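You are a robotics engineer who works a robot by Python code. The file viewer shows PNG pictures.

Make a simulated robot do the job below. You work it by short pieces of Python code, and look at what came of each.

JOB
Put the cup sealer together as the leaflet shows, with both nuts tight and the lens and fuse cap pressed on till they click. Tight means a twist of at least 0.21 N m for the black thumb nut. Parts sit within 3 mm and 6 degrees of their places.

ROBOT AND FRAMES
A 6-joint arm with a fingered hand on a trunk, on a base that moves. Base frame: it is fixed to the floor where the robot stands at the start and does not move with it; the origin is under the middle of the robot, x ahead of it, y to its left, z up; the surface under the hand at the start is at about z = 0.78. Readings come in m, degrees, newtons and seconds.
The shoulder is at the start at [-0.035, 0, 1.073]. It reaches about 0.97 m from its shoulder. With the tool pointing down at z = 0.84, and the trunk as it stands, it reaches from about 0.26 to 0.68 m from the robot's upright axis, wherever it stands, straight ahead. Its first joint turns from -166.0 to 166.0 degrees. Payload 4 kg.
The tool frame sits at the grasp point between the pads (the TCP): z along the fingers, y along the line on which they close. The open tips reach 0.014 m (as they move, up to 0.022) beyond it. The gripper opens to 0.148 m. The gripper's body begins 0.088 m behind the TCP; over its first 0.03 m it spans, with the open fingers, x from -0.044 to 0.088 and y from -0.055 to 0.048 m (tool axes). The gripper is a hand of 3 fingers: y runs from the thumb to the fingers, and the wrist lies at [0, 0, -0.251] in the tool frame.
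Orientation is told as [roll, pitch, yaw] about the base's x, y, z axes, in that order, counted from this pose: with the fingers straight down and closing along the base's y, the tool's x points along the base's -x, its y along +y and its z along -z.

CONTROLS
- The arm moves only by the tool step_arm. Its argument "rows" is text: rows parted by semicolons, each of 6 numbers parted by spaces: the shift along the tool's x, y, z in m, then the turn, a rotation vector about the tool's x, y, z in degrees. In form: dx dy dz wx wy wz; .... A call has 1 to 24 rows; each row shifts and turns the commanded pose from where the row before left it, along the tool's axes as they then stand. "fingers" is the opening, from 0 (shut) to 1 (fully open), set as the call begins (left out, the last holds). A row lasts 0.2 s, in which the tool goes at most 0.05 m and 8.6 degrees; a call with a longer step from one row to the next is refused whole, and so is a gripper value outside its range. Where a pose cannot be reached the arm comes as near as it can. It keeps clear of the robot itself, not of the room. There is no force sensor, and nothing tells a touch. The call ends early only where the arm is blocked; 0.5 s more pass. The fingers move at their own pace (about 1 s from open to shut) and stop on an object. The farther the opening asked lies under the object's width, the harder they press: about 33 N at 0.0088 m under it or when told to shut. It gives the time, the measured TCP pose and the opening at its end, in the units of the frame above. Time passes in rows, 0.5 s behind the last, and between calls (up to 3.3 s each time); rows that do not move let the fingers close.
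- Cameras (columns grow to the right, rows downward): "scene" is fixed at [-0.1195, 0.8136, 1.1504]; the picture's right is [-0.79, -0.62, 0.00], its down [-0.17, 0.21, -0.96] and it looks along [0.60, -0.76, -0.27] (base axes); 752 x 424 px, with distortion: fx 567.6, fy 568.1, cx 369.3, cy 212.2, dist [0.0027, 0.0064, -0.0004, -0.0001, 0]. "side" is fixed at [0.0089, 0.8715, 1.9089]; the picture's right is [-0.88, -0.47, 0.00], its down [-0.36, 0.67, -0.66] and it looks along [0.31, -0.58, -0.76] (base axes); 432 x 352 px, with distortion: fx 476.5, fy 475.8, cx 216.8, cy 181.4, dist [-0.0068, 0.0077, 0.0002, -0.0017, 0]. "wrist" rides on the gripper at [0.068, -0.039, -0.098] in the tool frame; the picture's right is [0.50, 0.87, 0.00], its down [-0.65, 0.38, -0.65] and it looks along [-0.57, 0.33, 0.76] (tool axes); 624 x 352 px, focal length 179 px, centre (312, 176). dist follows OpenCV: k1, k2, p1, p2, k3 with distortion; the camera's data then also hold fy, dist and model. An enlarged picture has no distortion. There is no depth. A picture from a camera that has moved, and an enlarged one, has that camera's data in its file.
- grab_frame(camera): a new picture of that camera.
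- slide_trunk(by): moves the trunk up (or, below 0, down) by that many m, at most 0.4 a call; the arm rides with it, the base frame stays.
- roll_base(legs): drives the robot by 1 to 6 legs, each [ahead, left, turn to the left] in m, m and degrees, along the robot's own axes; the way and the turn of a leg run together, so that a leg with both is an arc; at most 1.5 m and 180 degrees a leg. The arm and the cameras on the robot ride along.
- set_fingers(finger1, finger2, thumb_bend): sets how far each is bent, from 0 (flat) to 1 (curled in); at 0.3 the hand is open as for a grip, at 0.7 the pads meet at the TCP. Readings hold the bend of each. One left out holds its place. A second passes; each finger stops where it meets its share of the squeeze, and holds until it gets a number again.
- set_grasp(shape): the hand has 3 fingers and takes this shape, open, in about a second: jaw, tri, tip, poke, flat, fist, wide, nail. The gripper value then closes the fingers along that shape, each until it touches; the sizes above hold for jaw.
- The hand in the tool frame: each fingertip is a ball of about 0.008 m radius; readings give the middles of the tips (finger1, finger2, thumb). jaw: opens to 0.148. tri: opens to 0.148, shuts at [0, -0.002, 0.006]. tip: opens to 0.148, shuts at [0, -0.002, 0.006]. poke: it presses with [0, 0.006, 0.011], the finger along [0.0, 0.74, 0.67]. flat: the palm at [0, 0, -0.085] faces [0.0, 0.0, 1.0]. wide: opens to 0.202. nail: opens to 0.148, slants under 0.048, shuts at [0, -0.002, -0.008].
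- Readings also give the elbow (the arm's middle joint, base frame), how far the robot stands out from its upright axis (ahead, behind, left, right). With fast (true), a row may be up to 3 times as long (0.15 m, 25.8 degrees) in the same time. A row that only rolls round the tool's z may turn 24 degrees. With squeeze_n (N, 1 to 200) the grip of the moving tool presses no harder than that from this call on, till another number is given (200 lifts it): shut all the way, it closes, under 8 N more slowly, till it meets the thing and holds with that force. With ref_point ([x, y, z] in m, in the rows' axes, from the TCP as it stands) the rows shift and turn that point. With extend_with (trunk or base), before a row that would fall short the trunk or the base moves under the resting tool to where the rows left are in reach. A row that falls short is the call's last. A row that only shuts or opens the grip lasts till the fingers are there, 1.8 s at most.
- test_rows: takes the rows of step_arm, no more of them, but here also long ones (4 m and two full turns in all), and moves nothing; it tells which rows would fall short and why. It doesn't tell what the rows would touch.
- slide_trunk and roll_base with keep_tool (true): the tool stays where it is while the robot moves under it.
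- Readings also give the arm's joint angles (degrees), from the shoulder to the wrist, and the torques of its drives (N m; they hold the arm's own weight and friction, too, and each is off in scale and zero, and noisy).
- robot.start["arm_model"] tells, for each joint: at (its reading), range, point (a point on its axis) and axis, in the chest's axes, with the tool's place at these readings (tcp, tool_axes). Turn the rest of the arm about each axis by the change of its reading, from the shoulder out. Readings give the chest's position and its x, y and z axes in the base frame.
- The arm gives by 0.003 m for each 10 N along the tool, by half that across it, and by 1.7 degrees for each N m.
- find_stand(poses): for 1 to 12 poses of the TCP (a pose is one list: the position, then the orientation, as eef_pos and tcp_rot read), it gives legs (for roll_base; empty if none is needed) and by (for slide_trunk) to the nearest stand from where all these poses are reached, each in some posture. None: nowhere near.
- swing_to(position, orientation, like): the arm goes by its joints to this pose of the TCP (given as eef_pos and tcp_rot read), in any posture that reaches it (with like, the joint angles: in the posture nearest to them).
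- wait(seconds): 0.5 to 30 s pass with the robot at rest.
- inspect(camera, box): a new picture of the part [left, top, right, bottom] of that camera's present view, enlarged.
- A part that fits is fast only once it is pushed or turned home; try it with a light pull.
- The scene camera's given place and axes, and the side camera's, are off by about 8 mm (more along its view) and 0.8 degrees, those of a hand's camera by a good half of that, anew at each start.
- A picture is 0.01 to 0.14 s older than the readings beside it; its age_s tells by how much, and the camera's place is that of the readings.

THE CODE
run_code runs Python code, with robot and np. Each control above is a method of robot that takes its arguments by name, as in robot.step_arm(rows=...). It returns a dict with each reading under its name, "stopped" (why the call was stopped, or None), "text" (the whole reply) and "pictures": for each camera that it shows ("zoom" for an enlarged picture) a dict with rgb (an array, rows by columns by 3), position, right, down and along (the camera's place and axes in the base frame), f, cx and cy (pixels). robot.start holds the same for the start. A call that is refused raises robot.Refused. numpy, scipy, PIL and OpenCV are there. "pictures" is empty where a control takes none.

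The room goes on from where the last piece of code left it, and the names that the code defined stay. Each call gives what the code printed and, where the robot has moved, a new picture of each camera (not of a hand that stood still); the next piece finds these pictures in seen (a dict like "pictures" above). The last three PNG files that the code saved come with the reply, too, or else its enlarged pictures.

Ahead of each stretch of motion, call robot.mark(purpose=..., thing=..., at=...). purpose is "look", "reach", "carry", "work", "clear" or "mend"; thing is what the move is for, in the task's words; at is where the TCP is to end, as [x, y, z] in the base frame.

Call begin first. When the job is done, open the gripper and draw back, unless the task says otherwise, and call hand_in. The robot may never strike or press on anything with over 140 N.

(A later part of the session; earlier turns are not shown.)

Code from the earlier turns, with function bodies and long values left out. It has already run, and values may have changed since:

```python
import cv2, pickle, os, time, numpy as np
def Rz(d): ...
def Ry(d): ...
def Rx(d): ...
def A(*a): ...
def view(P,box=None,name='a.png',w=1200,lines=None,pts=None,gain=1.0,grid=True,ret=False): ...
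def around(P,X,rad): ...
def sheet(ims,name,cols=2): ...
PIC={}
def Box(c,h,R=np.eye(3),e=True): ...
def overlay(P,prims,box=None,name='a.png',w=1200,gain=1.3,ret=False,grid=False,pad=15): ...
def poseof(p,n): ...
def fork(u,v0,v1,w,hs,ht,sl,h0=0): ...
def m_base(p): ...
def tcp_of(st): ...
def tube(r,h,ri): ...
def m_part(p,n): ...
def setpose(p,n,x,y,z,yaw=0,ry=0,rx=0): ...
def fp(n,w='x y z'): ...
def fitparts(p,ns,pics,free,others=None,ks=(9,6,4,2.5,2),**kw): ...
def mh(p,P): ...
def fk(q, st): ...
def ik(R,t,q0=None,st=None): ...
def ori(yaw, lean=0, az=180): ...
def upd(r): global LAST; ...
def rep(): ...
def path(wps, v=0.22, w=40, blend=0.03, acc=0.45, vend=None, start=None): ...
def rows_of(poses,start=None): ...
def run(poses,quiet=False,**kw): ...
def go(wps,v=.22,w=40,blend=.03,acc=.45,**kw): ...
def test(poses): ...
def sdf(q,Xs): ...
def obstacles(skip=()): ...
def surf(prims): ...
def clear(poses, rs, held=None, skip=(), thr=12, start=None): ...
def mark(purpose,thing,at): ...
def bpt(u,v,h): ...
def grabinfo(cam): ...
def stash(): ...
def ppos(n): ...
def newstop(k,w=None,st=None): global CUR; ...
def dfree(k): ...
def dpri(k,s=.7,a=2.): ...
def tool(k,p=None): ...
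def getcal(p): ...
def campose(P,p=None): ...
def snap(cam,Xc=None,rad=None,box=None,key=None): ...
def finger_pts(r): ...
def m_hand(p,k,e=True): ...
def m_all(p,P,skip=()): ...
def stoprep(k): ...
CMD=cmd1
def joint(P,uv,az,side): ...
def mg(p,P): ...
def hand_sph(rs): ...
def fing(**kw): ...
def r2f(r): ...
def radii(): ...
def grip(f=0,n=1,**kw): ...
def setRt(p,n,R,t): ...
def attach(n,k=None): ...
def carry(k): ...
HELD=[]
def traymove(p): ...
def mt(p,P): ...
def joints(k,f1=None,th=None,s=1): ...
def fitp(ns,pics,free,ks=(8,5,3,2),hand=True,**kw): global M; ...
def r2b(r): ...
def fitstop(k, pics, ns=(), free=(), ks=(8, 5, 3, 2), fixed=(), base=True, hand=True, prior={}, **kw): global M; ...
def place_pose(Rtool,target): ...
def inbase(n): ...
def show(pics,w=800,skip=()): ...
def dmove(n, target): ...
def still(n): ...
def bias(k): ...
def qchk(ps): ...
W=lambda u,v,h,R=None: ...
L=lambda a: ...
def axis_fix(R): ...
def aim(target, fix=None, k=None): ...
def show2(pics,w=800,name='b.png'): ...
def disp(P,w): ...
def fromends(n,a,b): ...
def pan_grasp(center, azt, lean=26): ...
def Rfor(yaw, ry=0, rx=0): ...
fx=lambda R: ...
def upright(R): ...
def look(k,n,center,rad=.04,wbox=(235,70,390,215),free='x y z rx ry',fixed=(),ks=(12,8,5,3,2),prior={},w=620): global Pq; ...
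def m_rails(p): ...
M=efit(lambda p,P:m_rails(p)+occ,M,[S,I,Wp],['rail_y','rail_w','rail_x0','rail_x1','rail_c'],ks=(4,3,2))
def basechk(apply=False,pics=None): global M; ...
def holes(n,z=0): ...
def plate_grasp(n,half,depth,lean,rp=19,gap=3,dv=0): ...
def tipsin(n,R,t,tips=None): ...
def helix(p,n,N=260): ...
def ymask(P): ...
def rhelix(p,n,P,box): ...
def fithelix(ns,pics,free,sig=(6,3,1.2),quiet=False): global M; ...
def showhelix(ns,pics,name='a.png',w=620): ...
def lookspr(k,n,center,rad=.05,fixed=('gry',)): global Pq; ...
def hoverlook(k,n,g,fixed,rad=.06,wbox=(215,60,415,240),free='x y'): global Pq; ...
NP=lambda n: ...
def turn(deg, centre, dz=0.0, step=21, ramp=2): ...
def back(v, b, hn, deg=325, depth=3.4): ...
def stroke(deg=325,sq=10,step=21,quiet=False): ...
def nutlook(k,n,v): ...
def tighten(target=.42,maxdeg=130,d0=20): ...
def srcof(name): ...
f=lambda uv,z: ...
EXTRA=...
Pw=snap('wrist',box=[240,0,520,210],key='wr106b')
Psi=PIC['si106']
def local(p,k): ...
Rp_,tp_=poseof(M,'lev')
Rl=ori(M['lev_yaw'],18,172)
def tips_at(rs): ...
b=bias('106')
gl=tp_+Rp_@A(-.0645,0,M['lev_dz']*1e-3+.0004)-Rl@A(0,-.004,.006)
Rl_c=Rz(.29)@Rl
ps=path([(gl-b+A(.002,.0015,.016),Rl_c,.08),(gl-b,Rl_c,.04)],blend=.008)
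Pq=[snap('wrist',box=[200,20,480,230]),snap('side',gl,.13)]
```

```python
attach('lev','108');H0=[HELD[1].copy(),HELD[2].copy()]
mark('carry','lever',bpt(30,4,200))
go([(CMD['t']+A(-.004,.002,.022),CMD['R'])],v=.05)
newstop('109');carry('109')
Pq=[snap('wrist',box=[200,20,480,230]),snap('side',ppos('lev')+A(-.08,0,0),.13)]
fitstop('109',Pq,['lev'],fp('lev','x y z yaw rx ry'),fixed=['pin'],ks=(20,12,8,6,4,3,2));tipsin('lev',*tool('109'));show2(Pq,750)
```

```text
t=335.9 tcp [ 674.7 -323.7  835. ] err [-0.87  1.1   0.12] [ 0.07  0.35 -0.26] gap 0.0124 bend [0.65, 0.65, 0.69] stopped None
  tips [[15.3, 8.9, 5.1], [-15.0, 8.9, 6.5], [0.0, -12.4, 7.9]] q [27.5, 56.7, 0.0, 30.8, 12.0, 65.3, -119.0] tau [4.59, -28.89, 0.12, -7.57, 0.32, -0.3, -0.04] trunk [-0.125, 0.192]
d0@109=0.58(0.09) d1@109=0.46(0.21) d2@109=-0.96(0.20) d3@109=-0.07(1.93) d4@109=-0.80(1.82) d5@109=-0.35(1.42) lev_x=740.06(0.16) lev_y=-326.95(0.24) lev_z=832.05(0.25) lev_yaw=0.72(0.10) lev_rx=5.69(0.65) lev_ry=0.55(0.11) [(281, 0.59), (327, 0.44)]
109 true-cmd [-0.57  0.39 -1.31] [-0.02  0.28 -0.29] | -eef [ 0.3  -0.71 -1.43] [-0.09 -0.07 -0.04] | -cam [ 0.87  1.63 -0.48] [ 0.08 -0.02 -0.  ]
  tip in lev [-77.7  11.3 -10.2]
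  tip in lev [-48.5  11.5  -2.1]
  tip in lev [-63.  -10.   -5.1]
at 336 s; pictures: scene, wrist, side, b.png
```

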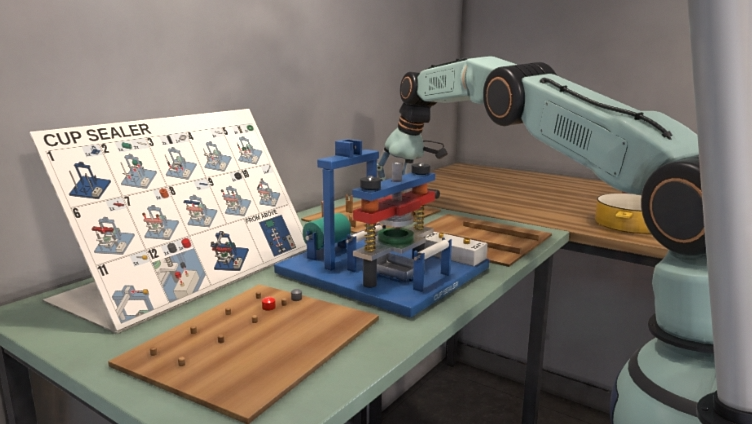

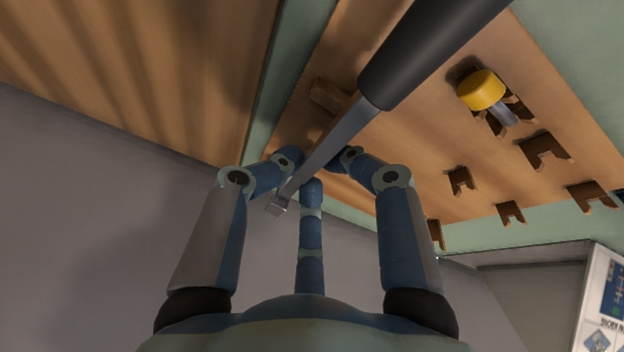

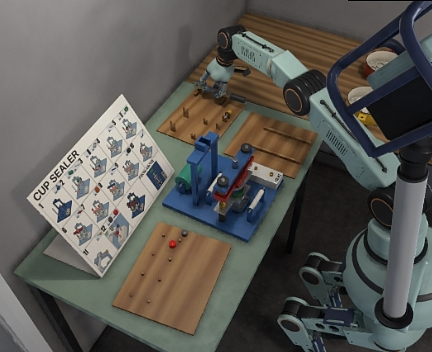

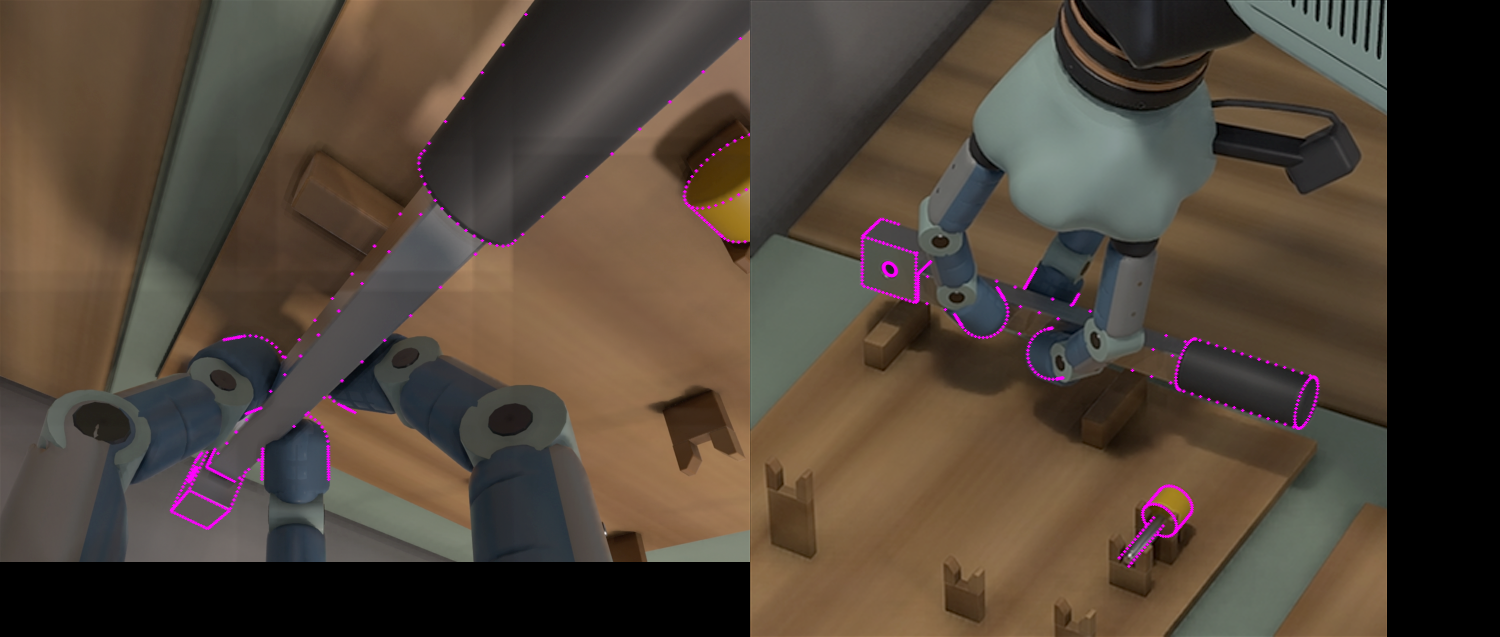

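```python
P2=snap('wrist',box=[200,20,480,230],key='wr109b');P3=snap('side',ppos('lev')+A(-.08,0,0),.13,key='si109b')
fitp(['lev'],[P2,P3],fp('lev','x y z yaw rx ry'),ks=(6,4,3,2));tipsin('lev',*tool('109'))
attach('lev','109');H1=[HELD[1].copy(),HELD[2].copy()]
Rb=poseof(M,'base')[0]
def toolfor(Rp,tp):
    R=Rp@HELD[1].T;return tp-R@HELD[2],R
print({k:round(float(M[k]),2) for k in['bu0','bu1','ku1','kvi','kvo','kvl','kh','bh1','hu','hh','hr']})
th,Rh=toolfor(Rb,bpt(M['hu']-1.,0,199+36))
print(th,np.degrees(np.arccos(-Rh[2,2])),ik(Rh,th))
ps=path([(CMD['t']+A(-.05,.03,.13),CMD['R']),(A(.47,-.10,1.07),Rh),(th+A(0,-.015,.008),Rh),(th,Rh,.06)],v=.18,acc=.3,blend=.06)
clear(ps,[17,17,12],held=HELD,thr=25);qchk(ps)
```

```text
lev_x=740.06(0.11) lev_y=-326.95(0.08) lev_z=832.05(0.14) lev_yaw=0.72(0.06) lev_rx=5.71(0.64) lev_ry=0.55(0.08) [(202, 0.48), (234, 0.39)]
  tip in lev [-77.7  11.3 -10.2]
  tip in lev [-48.5  11.5  -2.1]
  tip in lev [-63.  -10.   -5.1]
{'bu0': 82.38, 'bu1': 113.56, 'ku1': 107.86, 'kvi': 8.85, 'kvo': 15.04, 'kvl': 18.66, 'kh': 210.48, 'bh1': 186.76, 'hu': 94.63, 'hh': 198.98, 'hr': 3.19}
[0.4175 0.0801 1.0343] 19.916538445422624 (array([-20.4978,  -8.8886,  -0.    , 106.8428, -21.1333,  57.9155, -60.8573]), np.float64(5.5189575088780894e-05))
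rows 20 near: ['base79/HELD 12.4 @20.0', 'base81/HELD 12.4 @20.0', 'base39/HELD 12.4 @20.0', 'base82/HELD 14.3 @20.0', 'blockN/pad30 23.3 @0.5']
q min [ -20.  -10.    0.   33.  -21.   57. -120.    0.] max [ 28.  55.   0. 107.  13.  65. -61.   0.] max step [6. 6. 0. 8. 4. 2. 7. 0.]
at 336 s; pictures: 2110_zoom.png, 2111_zoom.png, 2112_zoom.png
```

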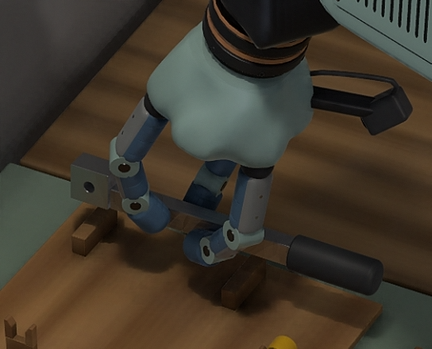

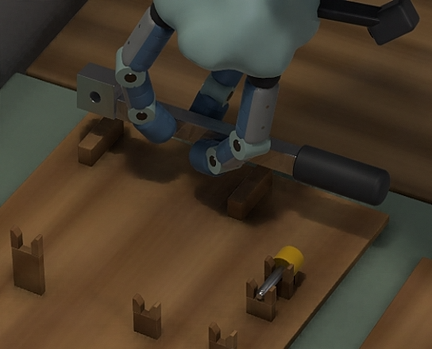

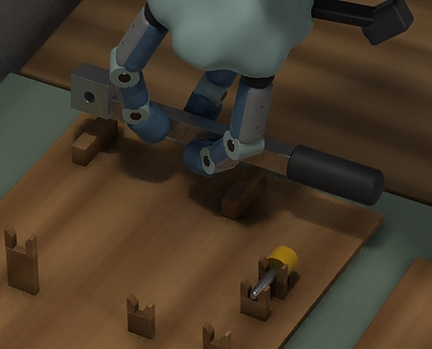

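```python
run(ps)
def levlook(k,ks=(16,10,6,4,3,2),free='x y z yaw rx ry'):
    global Pq
    newstop(k)
    if HELD: carry(k)
    c=bpt(20,0,205)
    Pq=[snap('wrist',box=[200,20,480,260]),snap('scene',c,.125),snap('side',c,.125)]
    fitstop(k,Pq,fixed=['blu','red','nutA','nutB'],ks=(8,5,3,2))
    if HELD: carry(k)
    fitp(['lev'],Pq,fp('lev',free),ks=ks)
    fitstop(k,Pq,['lev'],fp('lev',free),fixed=['blu','red','nutA','nutB'],ks=(4,3,2))
    if HELD: attach('lev',k)
    inbase('lev');tipsin('lev',*tool(k));show2(Pq,750)
levlook('110')
```

```text
t=340.3 tcp [ 417.9   82.4 1033.7] err [ 0.42  2.31 -0.61] [-0.49  0.12 -0.3 ] gap 0.0125 bend [0.65, 0.65, 0.69] stopped None
  tips [[13.4, 8.5, 4.7], [-15.0, 8.9, 6.5], [-0.1, -13.7, 8.1]] q [-21.3, -8.5, 0.0, 106.7, -21.9, 58.2, -59.6] tau [1.93, -12.4, 0.34, -7.02, -0.2, -0.25, -0.06] trunk [-0.125, 0.192]
d0@110=-1.00(0.10) d1@110=-0.20(0.10) d2@110=-0.97(0.11) d3@110=-1.72(0.82) d4@110=0.89(0.91) d5@110=1.26(0.64) [(683, 0.99), (35, 1.07), (50, 0.88)]
110 true-cmd [-0.8   2.05 -2.47] [-0.53  0.17 -0.19] | -eef [-1.22 -0.26 -1.86] [-0.04  0.05  0.12] | -cam [-0.77 -0.14 -0.08] [-0.15  0.06  0.03]
lev_x=482.03(0.07) lev_y=78.58(0.07) lev_z=1031.63(0.08) lev_yaw=-0.08(0.05) lev_rx=-0.88(0.42) lev_ry=-0.49(0.04) [(221, 0.55), (223, 0.42), (206, 0.54)]
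d0@110=-1.10(0.08) d1@110=-0.40(0.09) d2@110=-0.84(0.09) d3@110=-0.82(0.76) d4@110=0.65(0.76) d5@110=1.42(0.60) lev_x=482.09(0.09) lev_y=78.43(0.10) lev_z=1031.64(0.09) lev_yaw=-0.10(0.05) lev_rx=-0.99(0.44) lev_ry=-0.51(0.05) [(916, 0.83), (257, 0.5), (256, 0.55)]
110 true-cmd [-0.9   1.84 -2.34] [-0.48  0.15 -0.18] | -eef [-1.32 -0.46 -1.73] [0.01 0.03 0.13] | -cam [-0.87 -0.34  0.06] [-0.1   0.04  0.04]
lev in base [ 93.2    1.52 232.9 ] yaw,ry,rx [-0.31 -0.51 -0.99]
  tip in lev [-76.7  11.   -8.6]
  tip in lev [-49.   11.5  -1.8]
  tip in lev [-63.4 -11.3  -4.9]
at 340 s; pictures: scene, wrist, side, b.png
```

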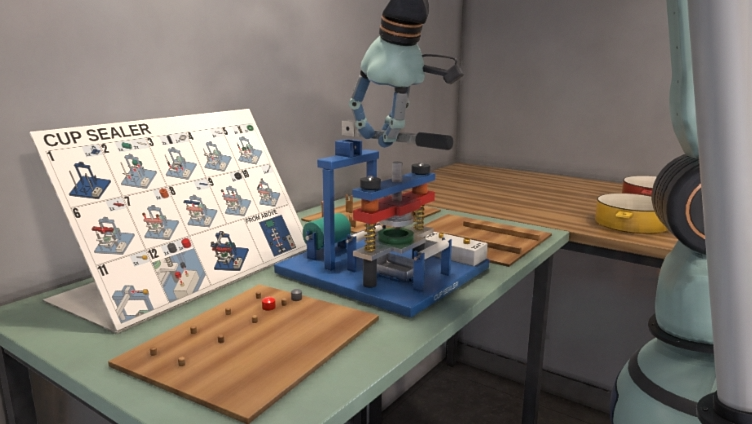

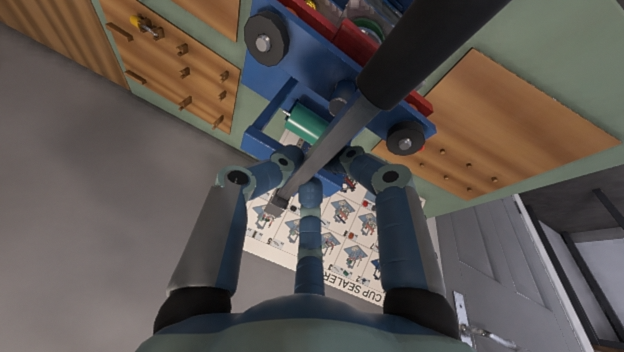

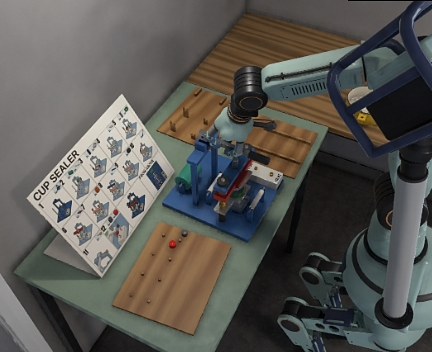

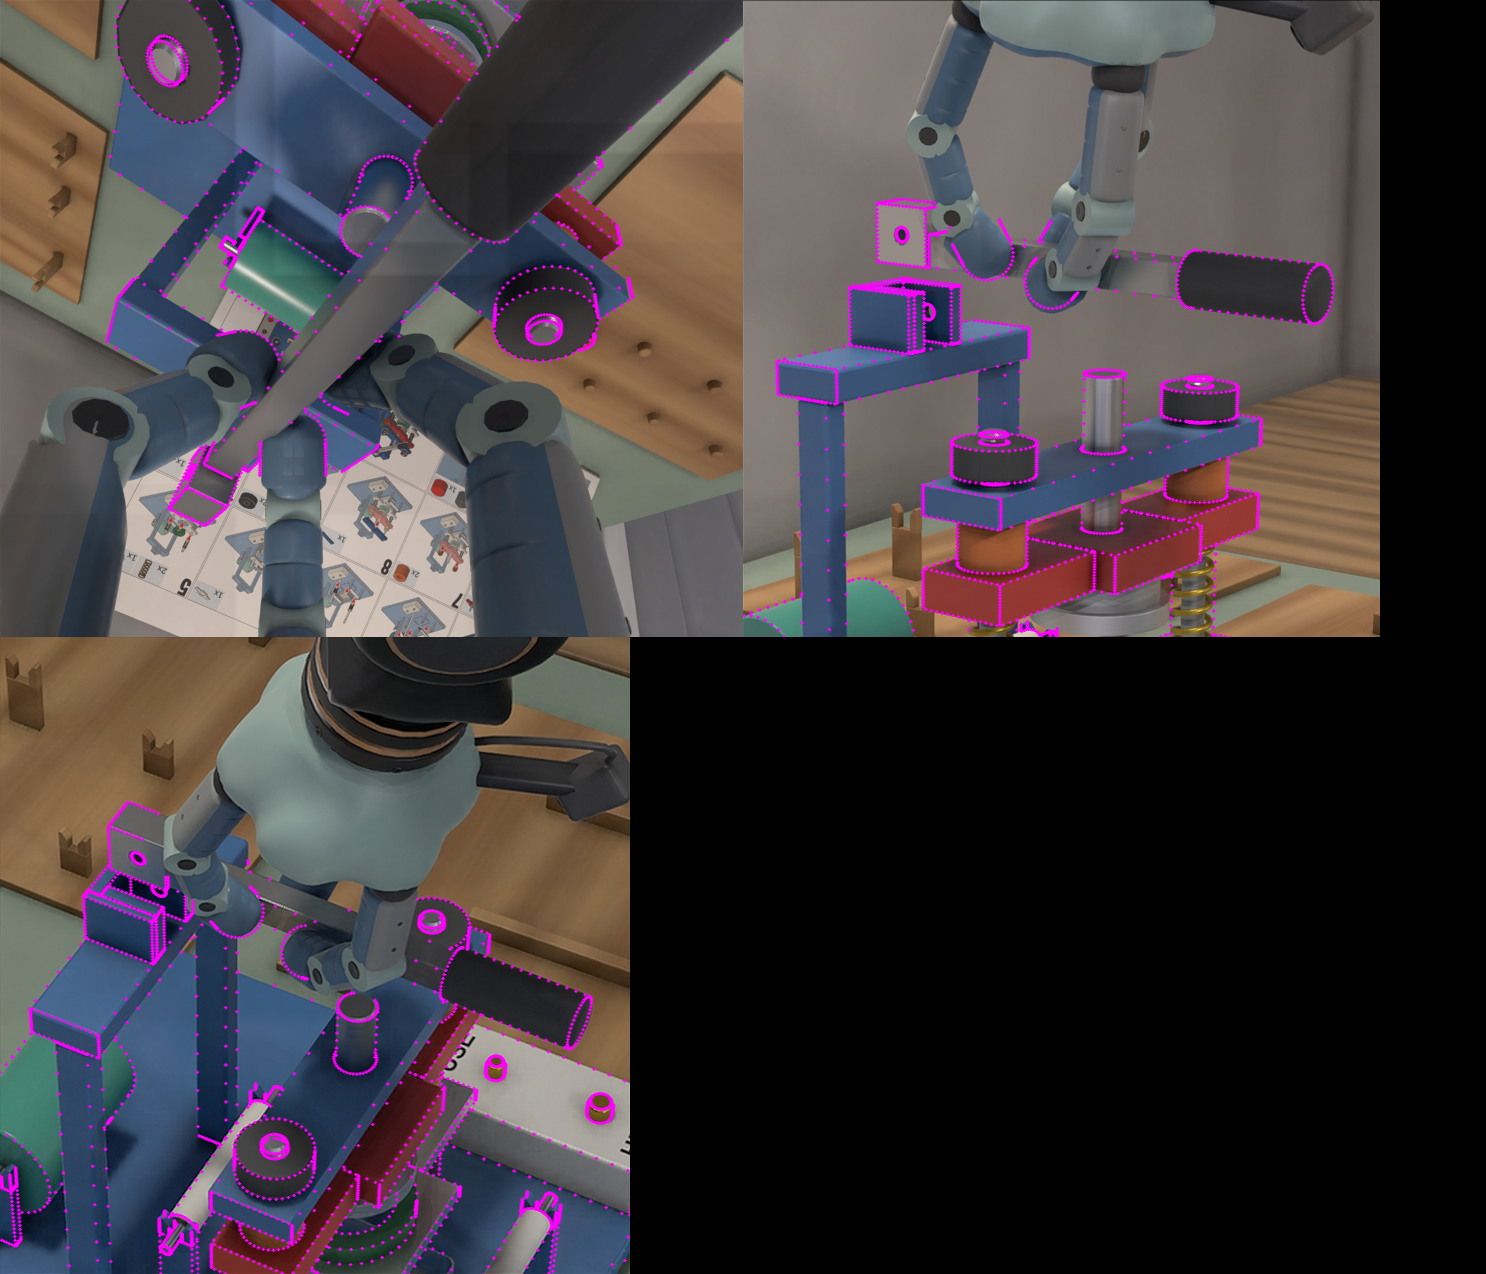

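```python
def levto(u,v,h,ry=-.6,yaw=0,rx=0,k=None):
    # commanded pose that puts the lever's hole at (u,v,h), from the present stop's measured error
    Rt=Rb@Rz(yaw)@Ry(ry)@Rx(rx);Rn,tn=poseof(M,'lev');dR=Rt@Rn.T
    Rk,tk=tool(CUR);t_new=bpt(u,v,h)+dR@(tk-tn)
    return CMD['t']+(t_new-tk),dR@CMD['R']
tg=levto(92.6,0,225.)
print((tg[0]-CMD['t'])*1e3)
go([tg],v=.03)
levlook('111',ks=(6,4,3,2))
Pz=[snap('scene',bpt(94,0,212),.035,key='z1'),snap('side',bpt(94,0,212),.04,key='z2')];show2(Pz,750)
```

```text
[-0.6165 -1.8932 -7.9438]
t=341.1 tcp [ 417.9   79.3 1025. ] err [ 1.04  1.1  -1.36] [-0.15  0.04  0.11] gap 0.0125 bend [0.65, 0.65, 0.69] stopped None
  tips [[13.4, 8.5, 4.7], [-15.0, 8.9, 6.5], [-0.1, -13.7, 8.1]] q [-19.7, -8.8, 0.0, 108.1, -20.2, 55.8, -61.7] tau [1.06, -12.65, 0.18, -6.84, -0.33, -0.33, 0.01] trunk [-0.125, 0.192]
d0@111=-0.87(0.09) d1@111=-0.30(0.09) d2@111=-0.22(0.10) d3@111=-2.55(0.76) d4@111=0.20(0.83) d5@111=0.21(0.61) [(773, 0.92), (35, 1.1), (59, 0.92)]
111 true-cmd [ 0.28  0.81 -1.52] [-0.24  0.07  0.1 ] | -eef [-0.76 -0.29 -0.15] [-0.09  0.04 -0.02] | -cam [-0.98 -0.32 -0.28] [-0.2  -0.01  0.04]
lev_x=482.58(0.07) lev_y=76.14(0.07) lev_z=1024.72(0.08) lev_yaw=0.51(0.05) lev_rx=0.28(0.43) lev_ry=-0.70(0.05) [(221, 0.54), (223, 0.53), (218, 0.56)]
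d0@111=-0.97(0.07) d1@111=-0.54(0.07) d2@111=-0.12(0.09) d3@111=-1.63(0.71) d4@111=0.07(0.72) d5@111=0.53(0.58) lev_x=482.65(0.08) lev_y=75.97(0.10) lev_z=1024.70(0.09) lev_yaw=0.50(0.05) lev_rx=0.14(0.45) lev_ry=-0.71(0.05) [(1020, 0.85), (256, 0.54), (277, 0.59)]
111 true-cmd [ 0.18  0.57 -1.42] [-0.19  0.07  0.11] | -eef [-0.86 -0.52 -0.06] [-0.04  0.03 -0.  ] | -cam [-1.08 -0.55 -0.19] [-0.15 -0.02  0.06]
lev in base [ 93.75  -0.94 225.96] yaw,ry,rx [ 0.3  -0.71  0.14]
  tip in lev [-76.7  11.   -8.5]
  tip in lev [-49.1  11.6  -1.7]
  tip in lev [-63.4 -11.2  -4.8]
at 341 s; pictures: scene, wrist, side, b.png
```

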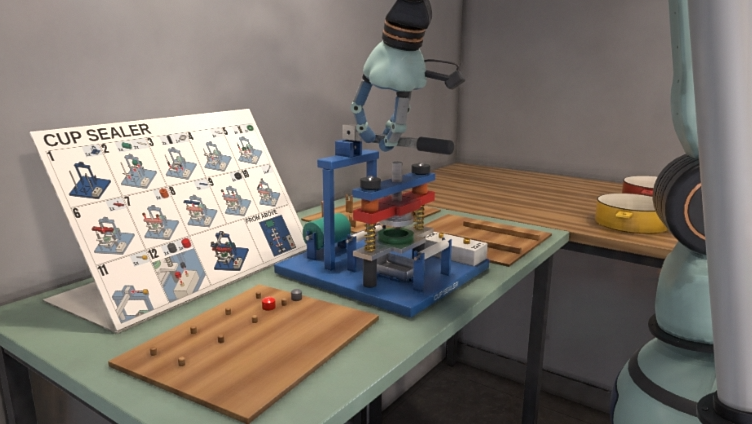

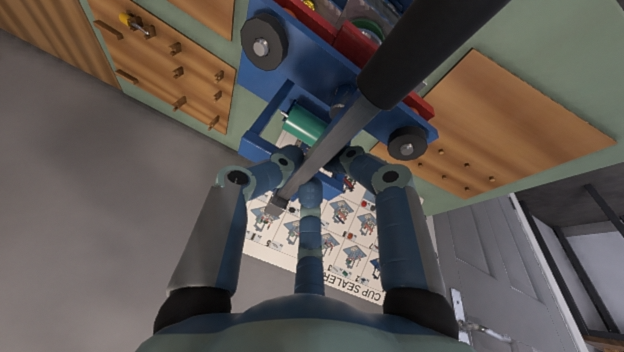

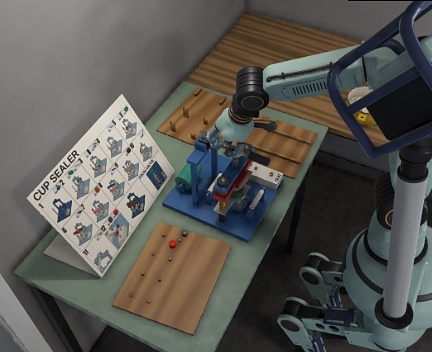

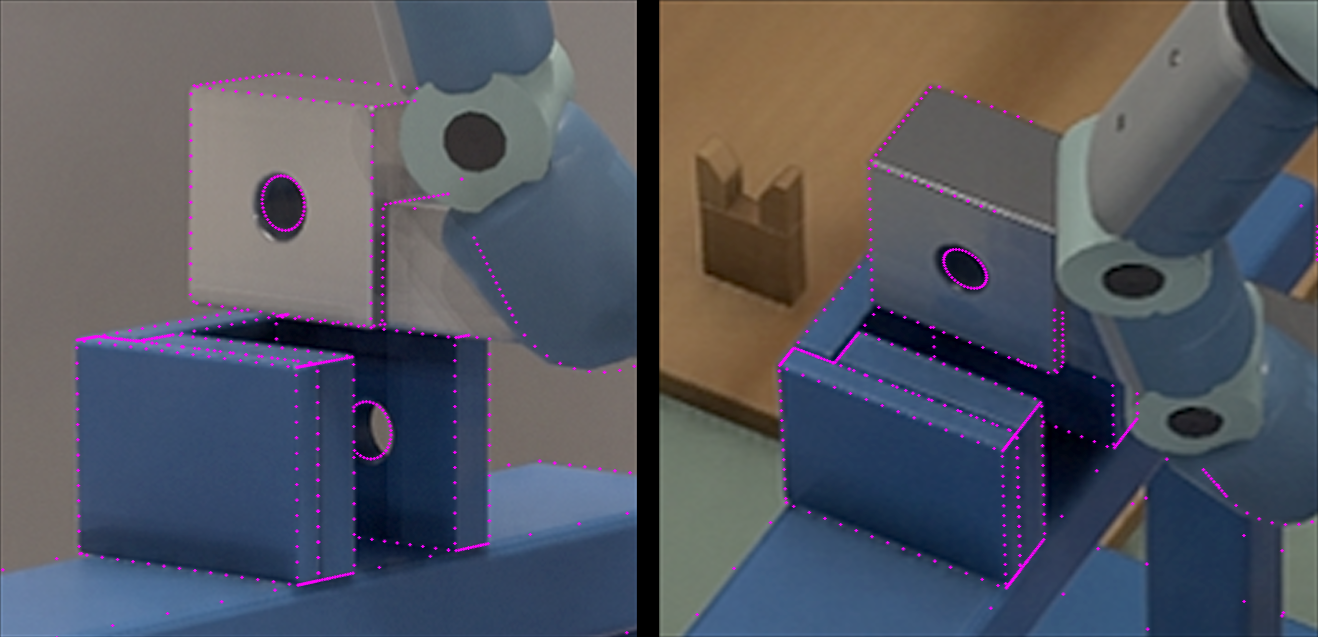

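```python
a=levto(92.9,-.1,224.3,ry=-.7,yaw=.3,rx=.14);b_=levto(92.9,-.1,217.,ry=-.7,yaw=.3,rx=.14)
go([a,b_],v=.018,blend=.0005)
levlook('112',ks=(8,6,4,3,2))
Pz=[snap('scene',bpt(94,0,206),.035,key='z1'),snap('side',bpt(94,0,206),.04,key='z2')];show2(Pz,750)
```

```text
t=341.9 tcp [ 416.3   80.1 1016.5] err [ 0.29  1.07 -0.92] [-0.14  0.02  0.11] gap 0.0125 bend [0.65, 0.65, 0.69] stopped None
  tips [[13.4, 8.5, 4.7], [-15.0, 8.9, 6.5], [-0.1, -13.7, 8.1]] q [-19.9, -8.5, 0.0, 109.3, -20.6, 54.5, -60.8] tau [1.62, -12.2, 0.31, -6.72, -0.29, -0.32, -0.06] trunk [-0.125, 0.192]
d0@112=-0.95(0.07) d1@112=-0.50(0.07) d2@112=0.23(0.09) d3@112=-0.80(0.71) d4@112=0.20(0.83) d5@112=-0.16(0.58) [(846, 0.98), (27, 1.2), (45, 1.5)]
112 true-cmd [-0.58  0.75 -1.16] [-0.18  0.07  0.02] | -eef [-0.87 -0.32 -0.25] [-0.04  0.05 -0.09] | -cam [-1.02 -0.67  0.7 ] [-0.06 -0.02  0.07]
lev_x=481.04(0.07) lev_y=76.86(0.08) lev_z=1015.84(0.09) lev_yaw=0.38(0.05) lev_rx=0.04(0.50) lev_ry=-0.67(0.05) [(212, 0.69), (210, 0.49), (201, 0.46)]
d0@112=-0.90(0.07) d1@112=-0.52(0.06) d2@112=0.16(0.08) d3@112=-0.61(0.69) d4@112=0.40(0.73) d5@112=-0.15(0.55) lev_x=481.07(0.08) lev_y=76.83(0.10) lev_z=1015.83(0.10) lev_yaw=0.38(0.06) lev_rx=0.08(0.50) lev_ry=-0.67(0.05) [(1072, 0.87), (235, 0.58), (244, 0.5)]
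112 true-cmd [-0.54  0.72 -1.23] [-0.17  0.08  0.02] | -eef [-0.83 -0.35 -0.31] [-0.02  0.06 -0.09] | -cam [-0.97 -0.7   0.64] [-0.05 -0.01  0.07]
lev in base [ 92.18  -0.07 217.09] yaw,ry,rx [ 0.18 -0.67  0.08]
  tip in lev [-76.7  11.   -8.4]
  tip in lev [-49.1  11.5  -1.6]
  tip in lev [-63.4 -11.3  -4.8]
at 342 s; pictures: scene, wrist, side, b.png
```

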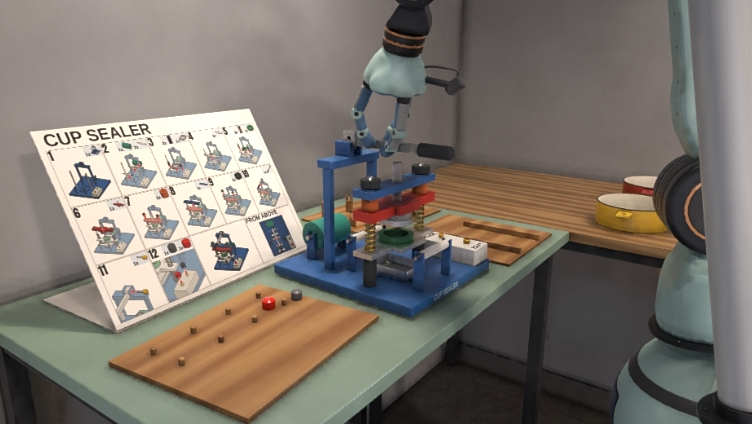

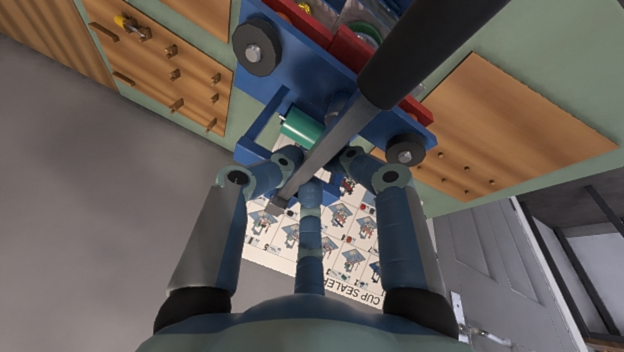

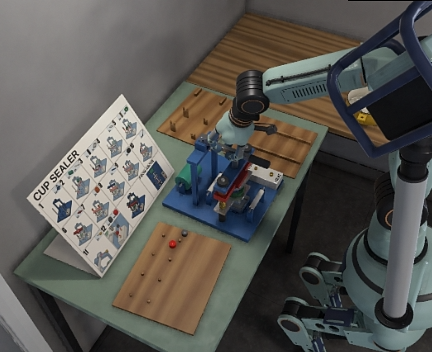

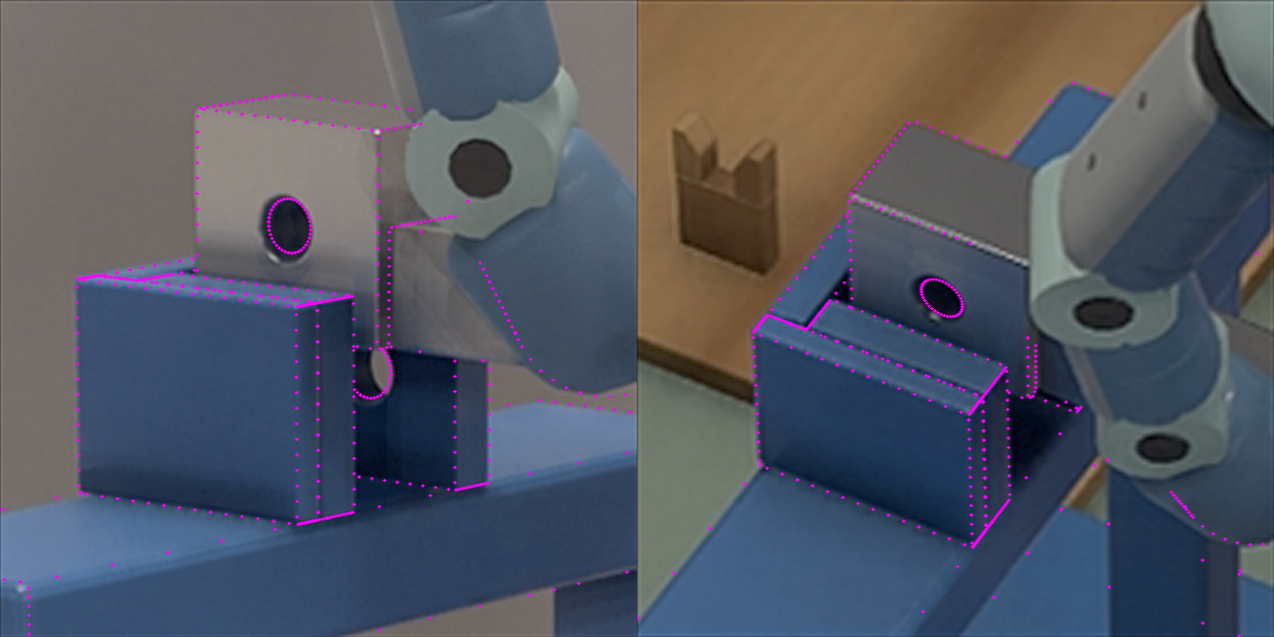

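```python
Pz0=Pz
fitp(['lev'],Pq+Pz+[PIC['sc111'],PIC['si111']][:0],fp('lev','x z')+['lev_a0','lev_a1','lev_c0','lev_c1','lev_hr','lev_dz','lev_hz','lev_l0','lev_l1','lev_t','lev_b','lev_w'],ks=(4,3,2))
inbase('lev');attach('lev','112')
sheet([view(P,w=750,ret=True,gain=1.8,grid=False) for P in Pz]+[overlay(P,m_all(M,P),[0,0,P['rgb'].shape[1],P['rgb'].shape[0]],w=750,ret=True,gain=1.8) for P in Pz],'a.png',2)
tg=levto(94.2,0,199.3,ry=-.7,yaw=.0,rx=.08);b=bias('112')
clear([(tg[0]+b,tg[1])],[24,24,24],thr=14,skip=('lev',))
```

```text
lev_x=481.57(0.13) lev_z=1015.54(0.11) lev_a0=13.09(0.18) lev_a1=12.87(0.19) lev_c0=12.11(0.28) lev_c1=11.74(0.15) lev_hr=3.51(0.08) lev_dz=-5.27(0.17) lev_hz=-5.01(0.15) lev_l0=134.89(0.16) lev_l1=188.17(0.24) lev_t=6.72(0.13) lev_b=7.88(0.08) lev_w=5.78(0.10) [(204, 0.6), (228, 0.35), (203, 0.3), (139, 0.31), (103, 0.21)]
lev in base [ 92.68  -0.07 216.8 ] yaw,ry,rx [ 0.18 -0.67  0.08]
rows 1 near: ['red/pad30 0.1 @1.0']
at 342 s; pictures: a.png
```

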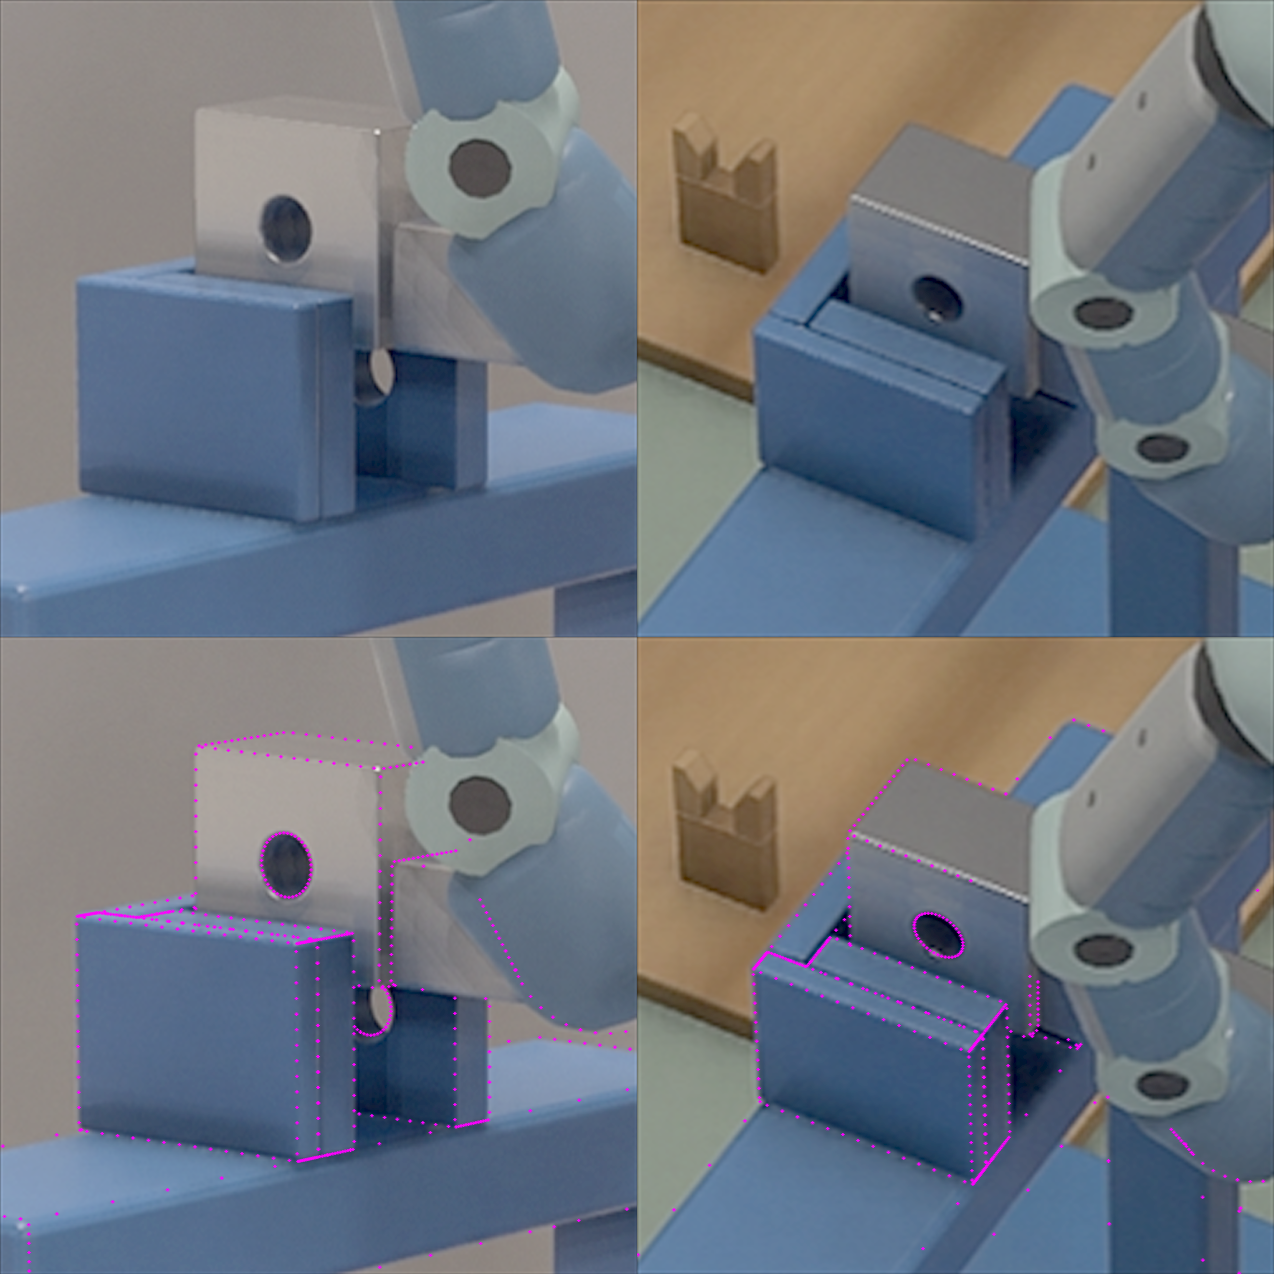

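```python
a=levto(93.6,0,204,ry=-.6,yaw=.1,rx=.08);tg=levto(94.3,0,198.9,ry=-.6,yaw=.0,rx=.08)
go([a,tg],v=.025,blend=.002)
levlook('113',ks=(8,6,4,3,2))
Pz=[snap('scene',bpt(94,0,200),.035,key='z1'),snap('side',bpt(94,0,200),.04,key='z2'),snap('scene',bpt(0,0,188),.035,key='z3')]
sheet([view(P,w=600,ret=True,gain=1.6,grid=False) for P in Pz],'a.png',3)
```

```text
t=343.2 tcp [417.2  81.  999. ] err [-0.45  1.69 -0.6 ] [-0.14 -0.04  0.29] gap 0.0125 bend [0.66, 0.65, 0.69] stopped None
  tips [[13.4, 8.5, 4.7], [-15.0, 8.9, 6.5], [-0.1, -13.7, 8.1]] q [-19.6, -7.5, 0.0, 111.1, -21.2, 51.8, -59.9] tau [1.72, -12.87, 0.33, -6.43, -0.16, -0.21, -0.1] trunk [-0.125, 0.192]
d0@113=0.20(0.06) d1@113=-0.22(0.05) d2@113=0.06(0.08) d3@113=-0.65(0.65) d4@113=-0.20(0.83) d5@113=-0.28(0.56) [(934, 0.94), (25, 1.14), (42, 1.19)]
113 true-cmd [-0.09  0.87 -0.85] [-0.19 -0.06  0.23] | -eef [ 0.36 -0.82 -0.25] [-0.05 -0.02 -0.06] | -cam [0.04 0.37 0.38] [-0.02 -0.01  0.03]
lev_x=483.69(0.08) lev_y=77.29(0.09) lev_z=997.85(0.09) lev_yaw=0.43(0.06) lev_rx=-0.45(0.51) lev_ry=-0.46(0.05) [(172, 0.59), (174, 0.47), (144, 0.43)]
d0@113=0.24(0.06) d1@113=-0.24(0.05) d2@113=0.06(0.07) d3@113=-0.44(0.64) d4@113=0.28(0.73) d5@113=-0.43(0.53) lev_x=483.71(0.09) lev_y=77.27(0.10) lev_z=997.83(0.09) lev_yaw=0.42(0.06) lev_rx=-0.38(0.51) lev_ry=-0.45(0.05) [(1125, 0.89), (199, 0.53), (188, 0.56)]
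113 true-cmd [-0.05  0.86 -0.86] [-0.18 -0.03  0.22] | -eef [ 0.4  -0.83 -0.26] [-0.04  0.01 -0.07] | -cam [0.08 0.36 0.37] [-0.01  0.02  0.02]
lev in base [ 94.82   0.36 199.09] yaw,ry,rx [ 0.21 -0.45 -0.38]
  tip in lev [-77.2  11.1  -8.1]
  tip in lev [-49.6  11.6  -1.2]
  tip in lev [-63.9 -11.2  -4.6]
at 343 s; pictures: scene, wrist, side, b.png, a.png
```

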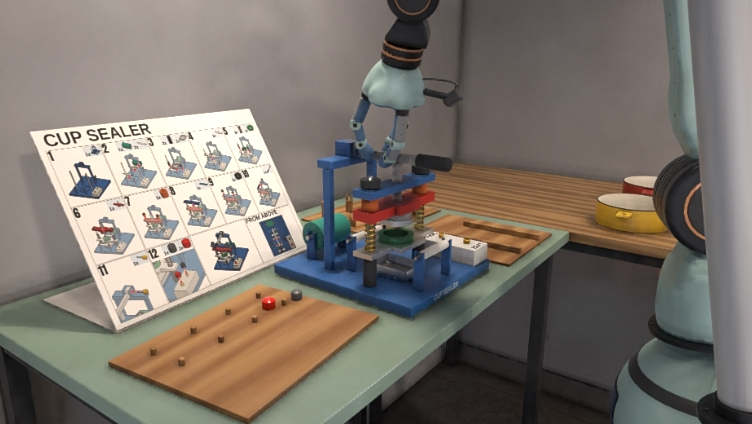

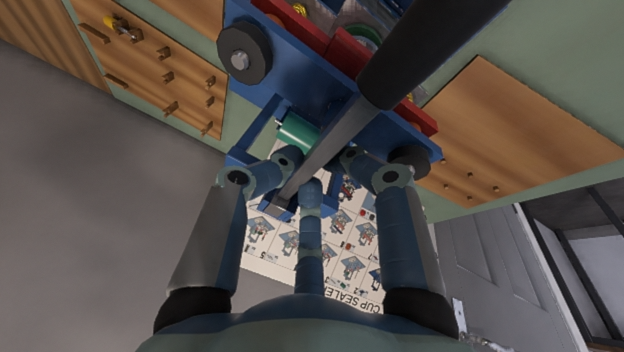

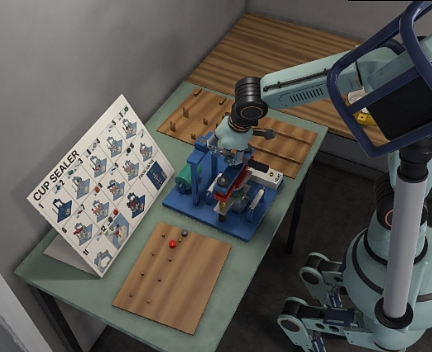

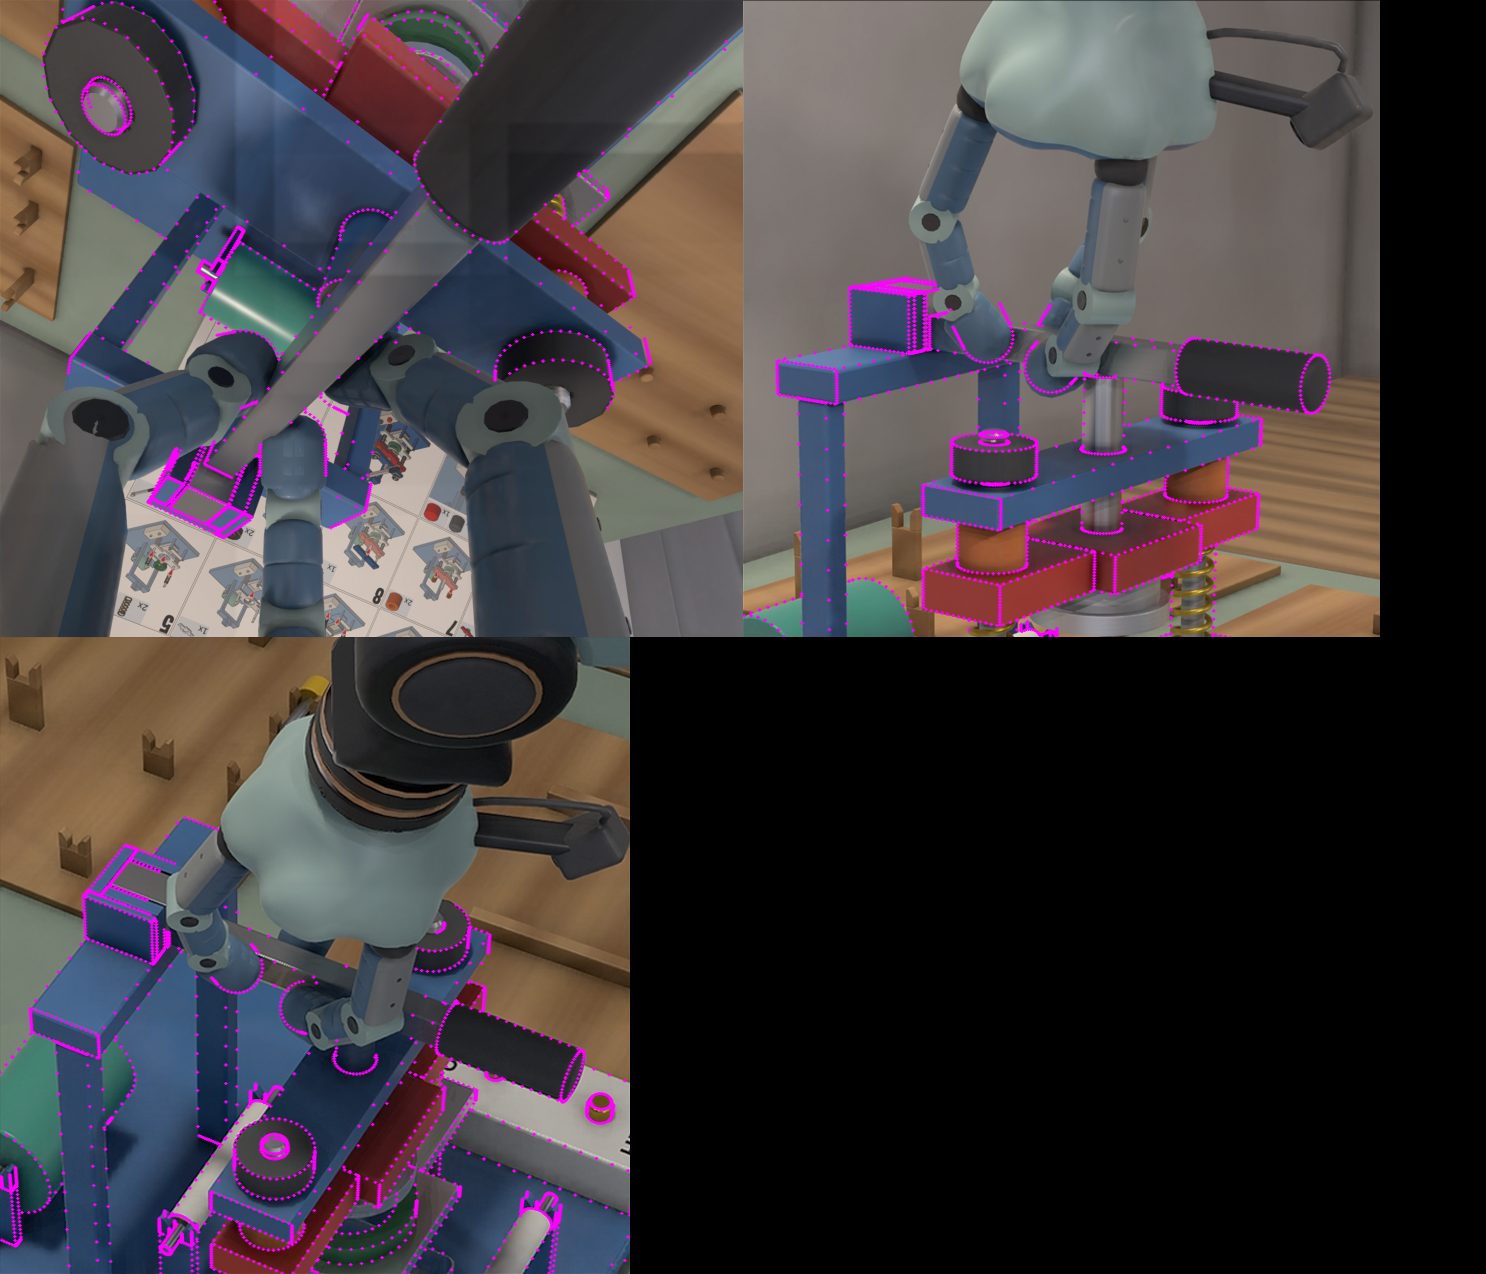

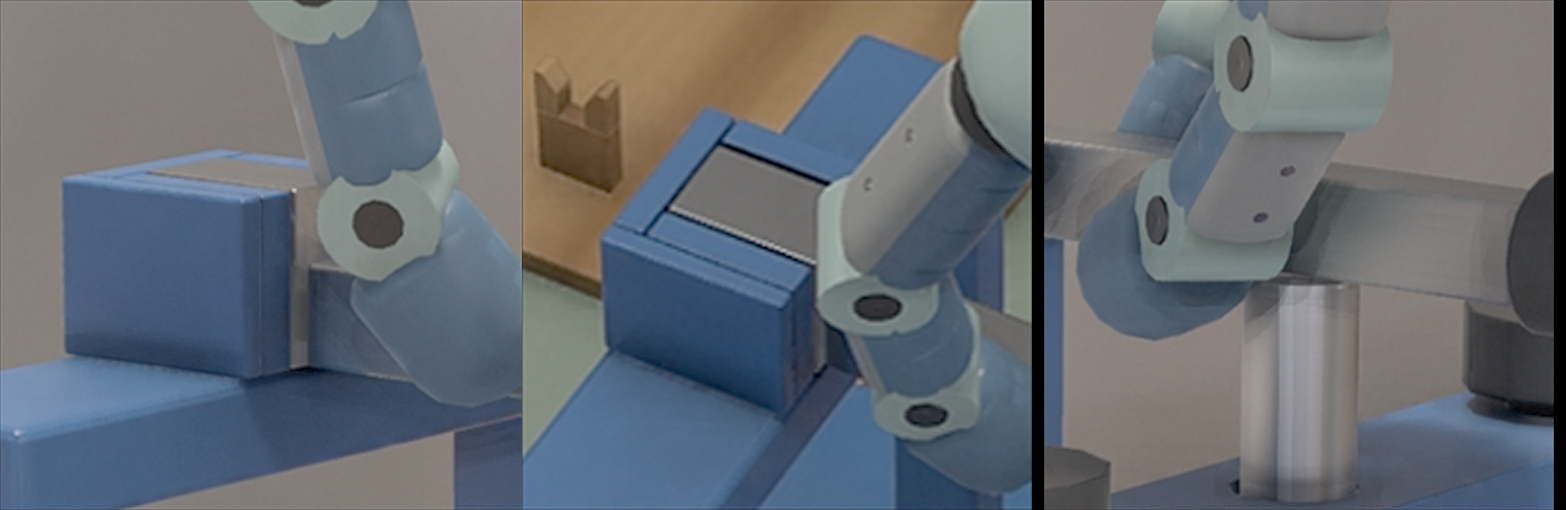

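```python
pp=[PIC[k] for k in['wr106','wr107','wr108','si106','si107','si109','wr56','wr57','wr58']]
M['pin_r']=2.9
fitp(['pin'],pp,fp('pin','x y z yaw')+['pin_hl','pin_hr','pin_r'],ks=(6,4,3,2))
ims=[]
for k in['wr106','wr107','si106','si109','wr57','wr110']:
    P=PIC[k];box=around(P,ppos('pin'),.035)
    try: ims.append(view(P,[int(x) for x in box],w=560,ret=True,gain=1.8))
    except Exception as e: print(k,e)
sheet(ims,'a.png',3)
```

```text
pin_x=585.60(0.08) pin_y=-266.84(0.10) pin_z=799.78(0.11) pin_yaw=0.12(0.30) pin_hl=12.93(0.16) pin_hr=7.82(0.07) pin_r=2.32(0.11) [(95, 1.15), (0, 0), (0, 0), (107, 0.85), (109, 0.73), (107, 0.82), (108, 0.77), (98, 0.61), (99, 0.66)]
at 343 s; pictures: a.png
```

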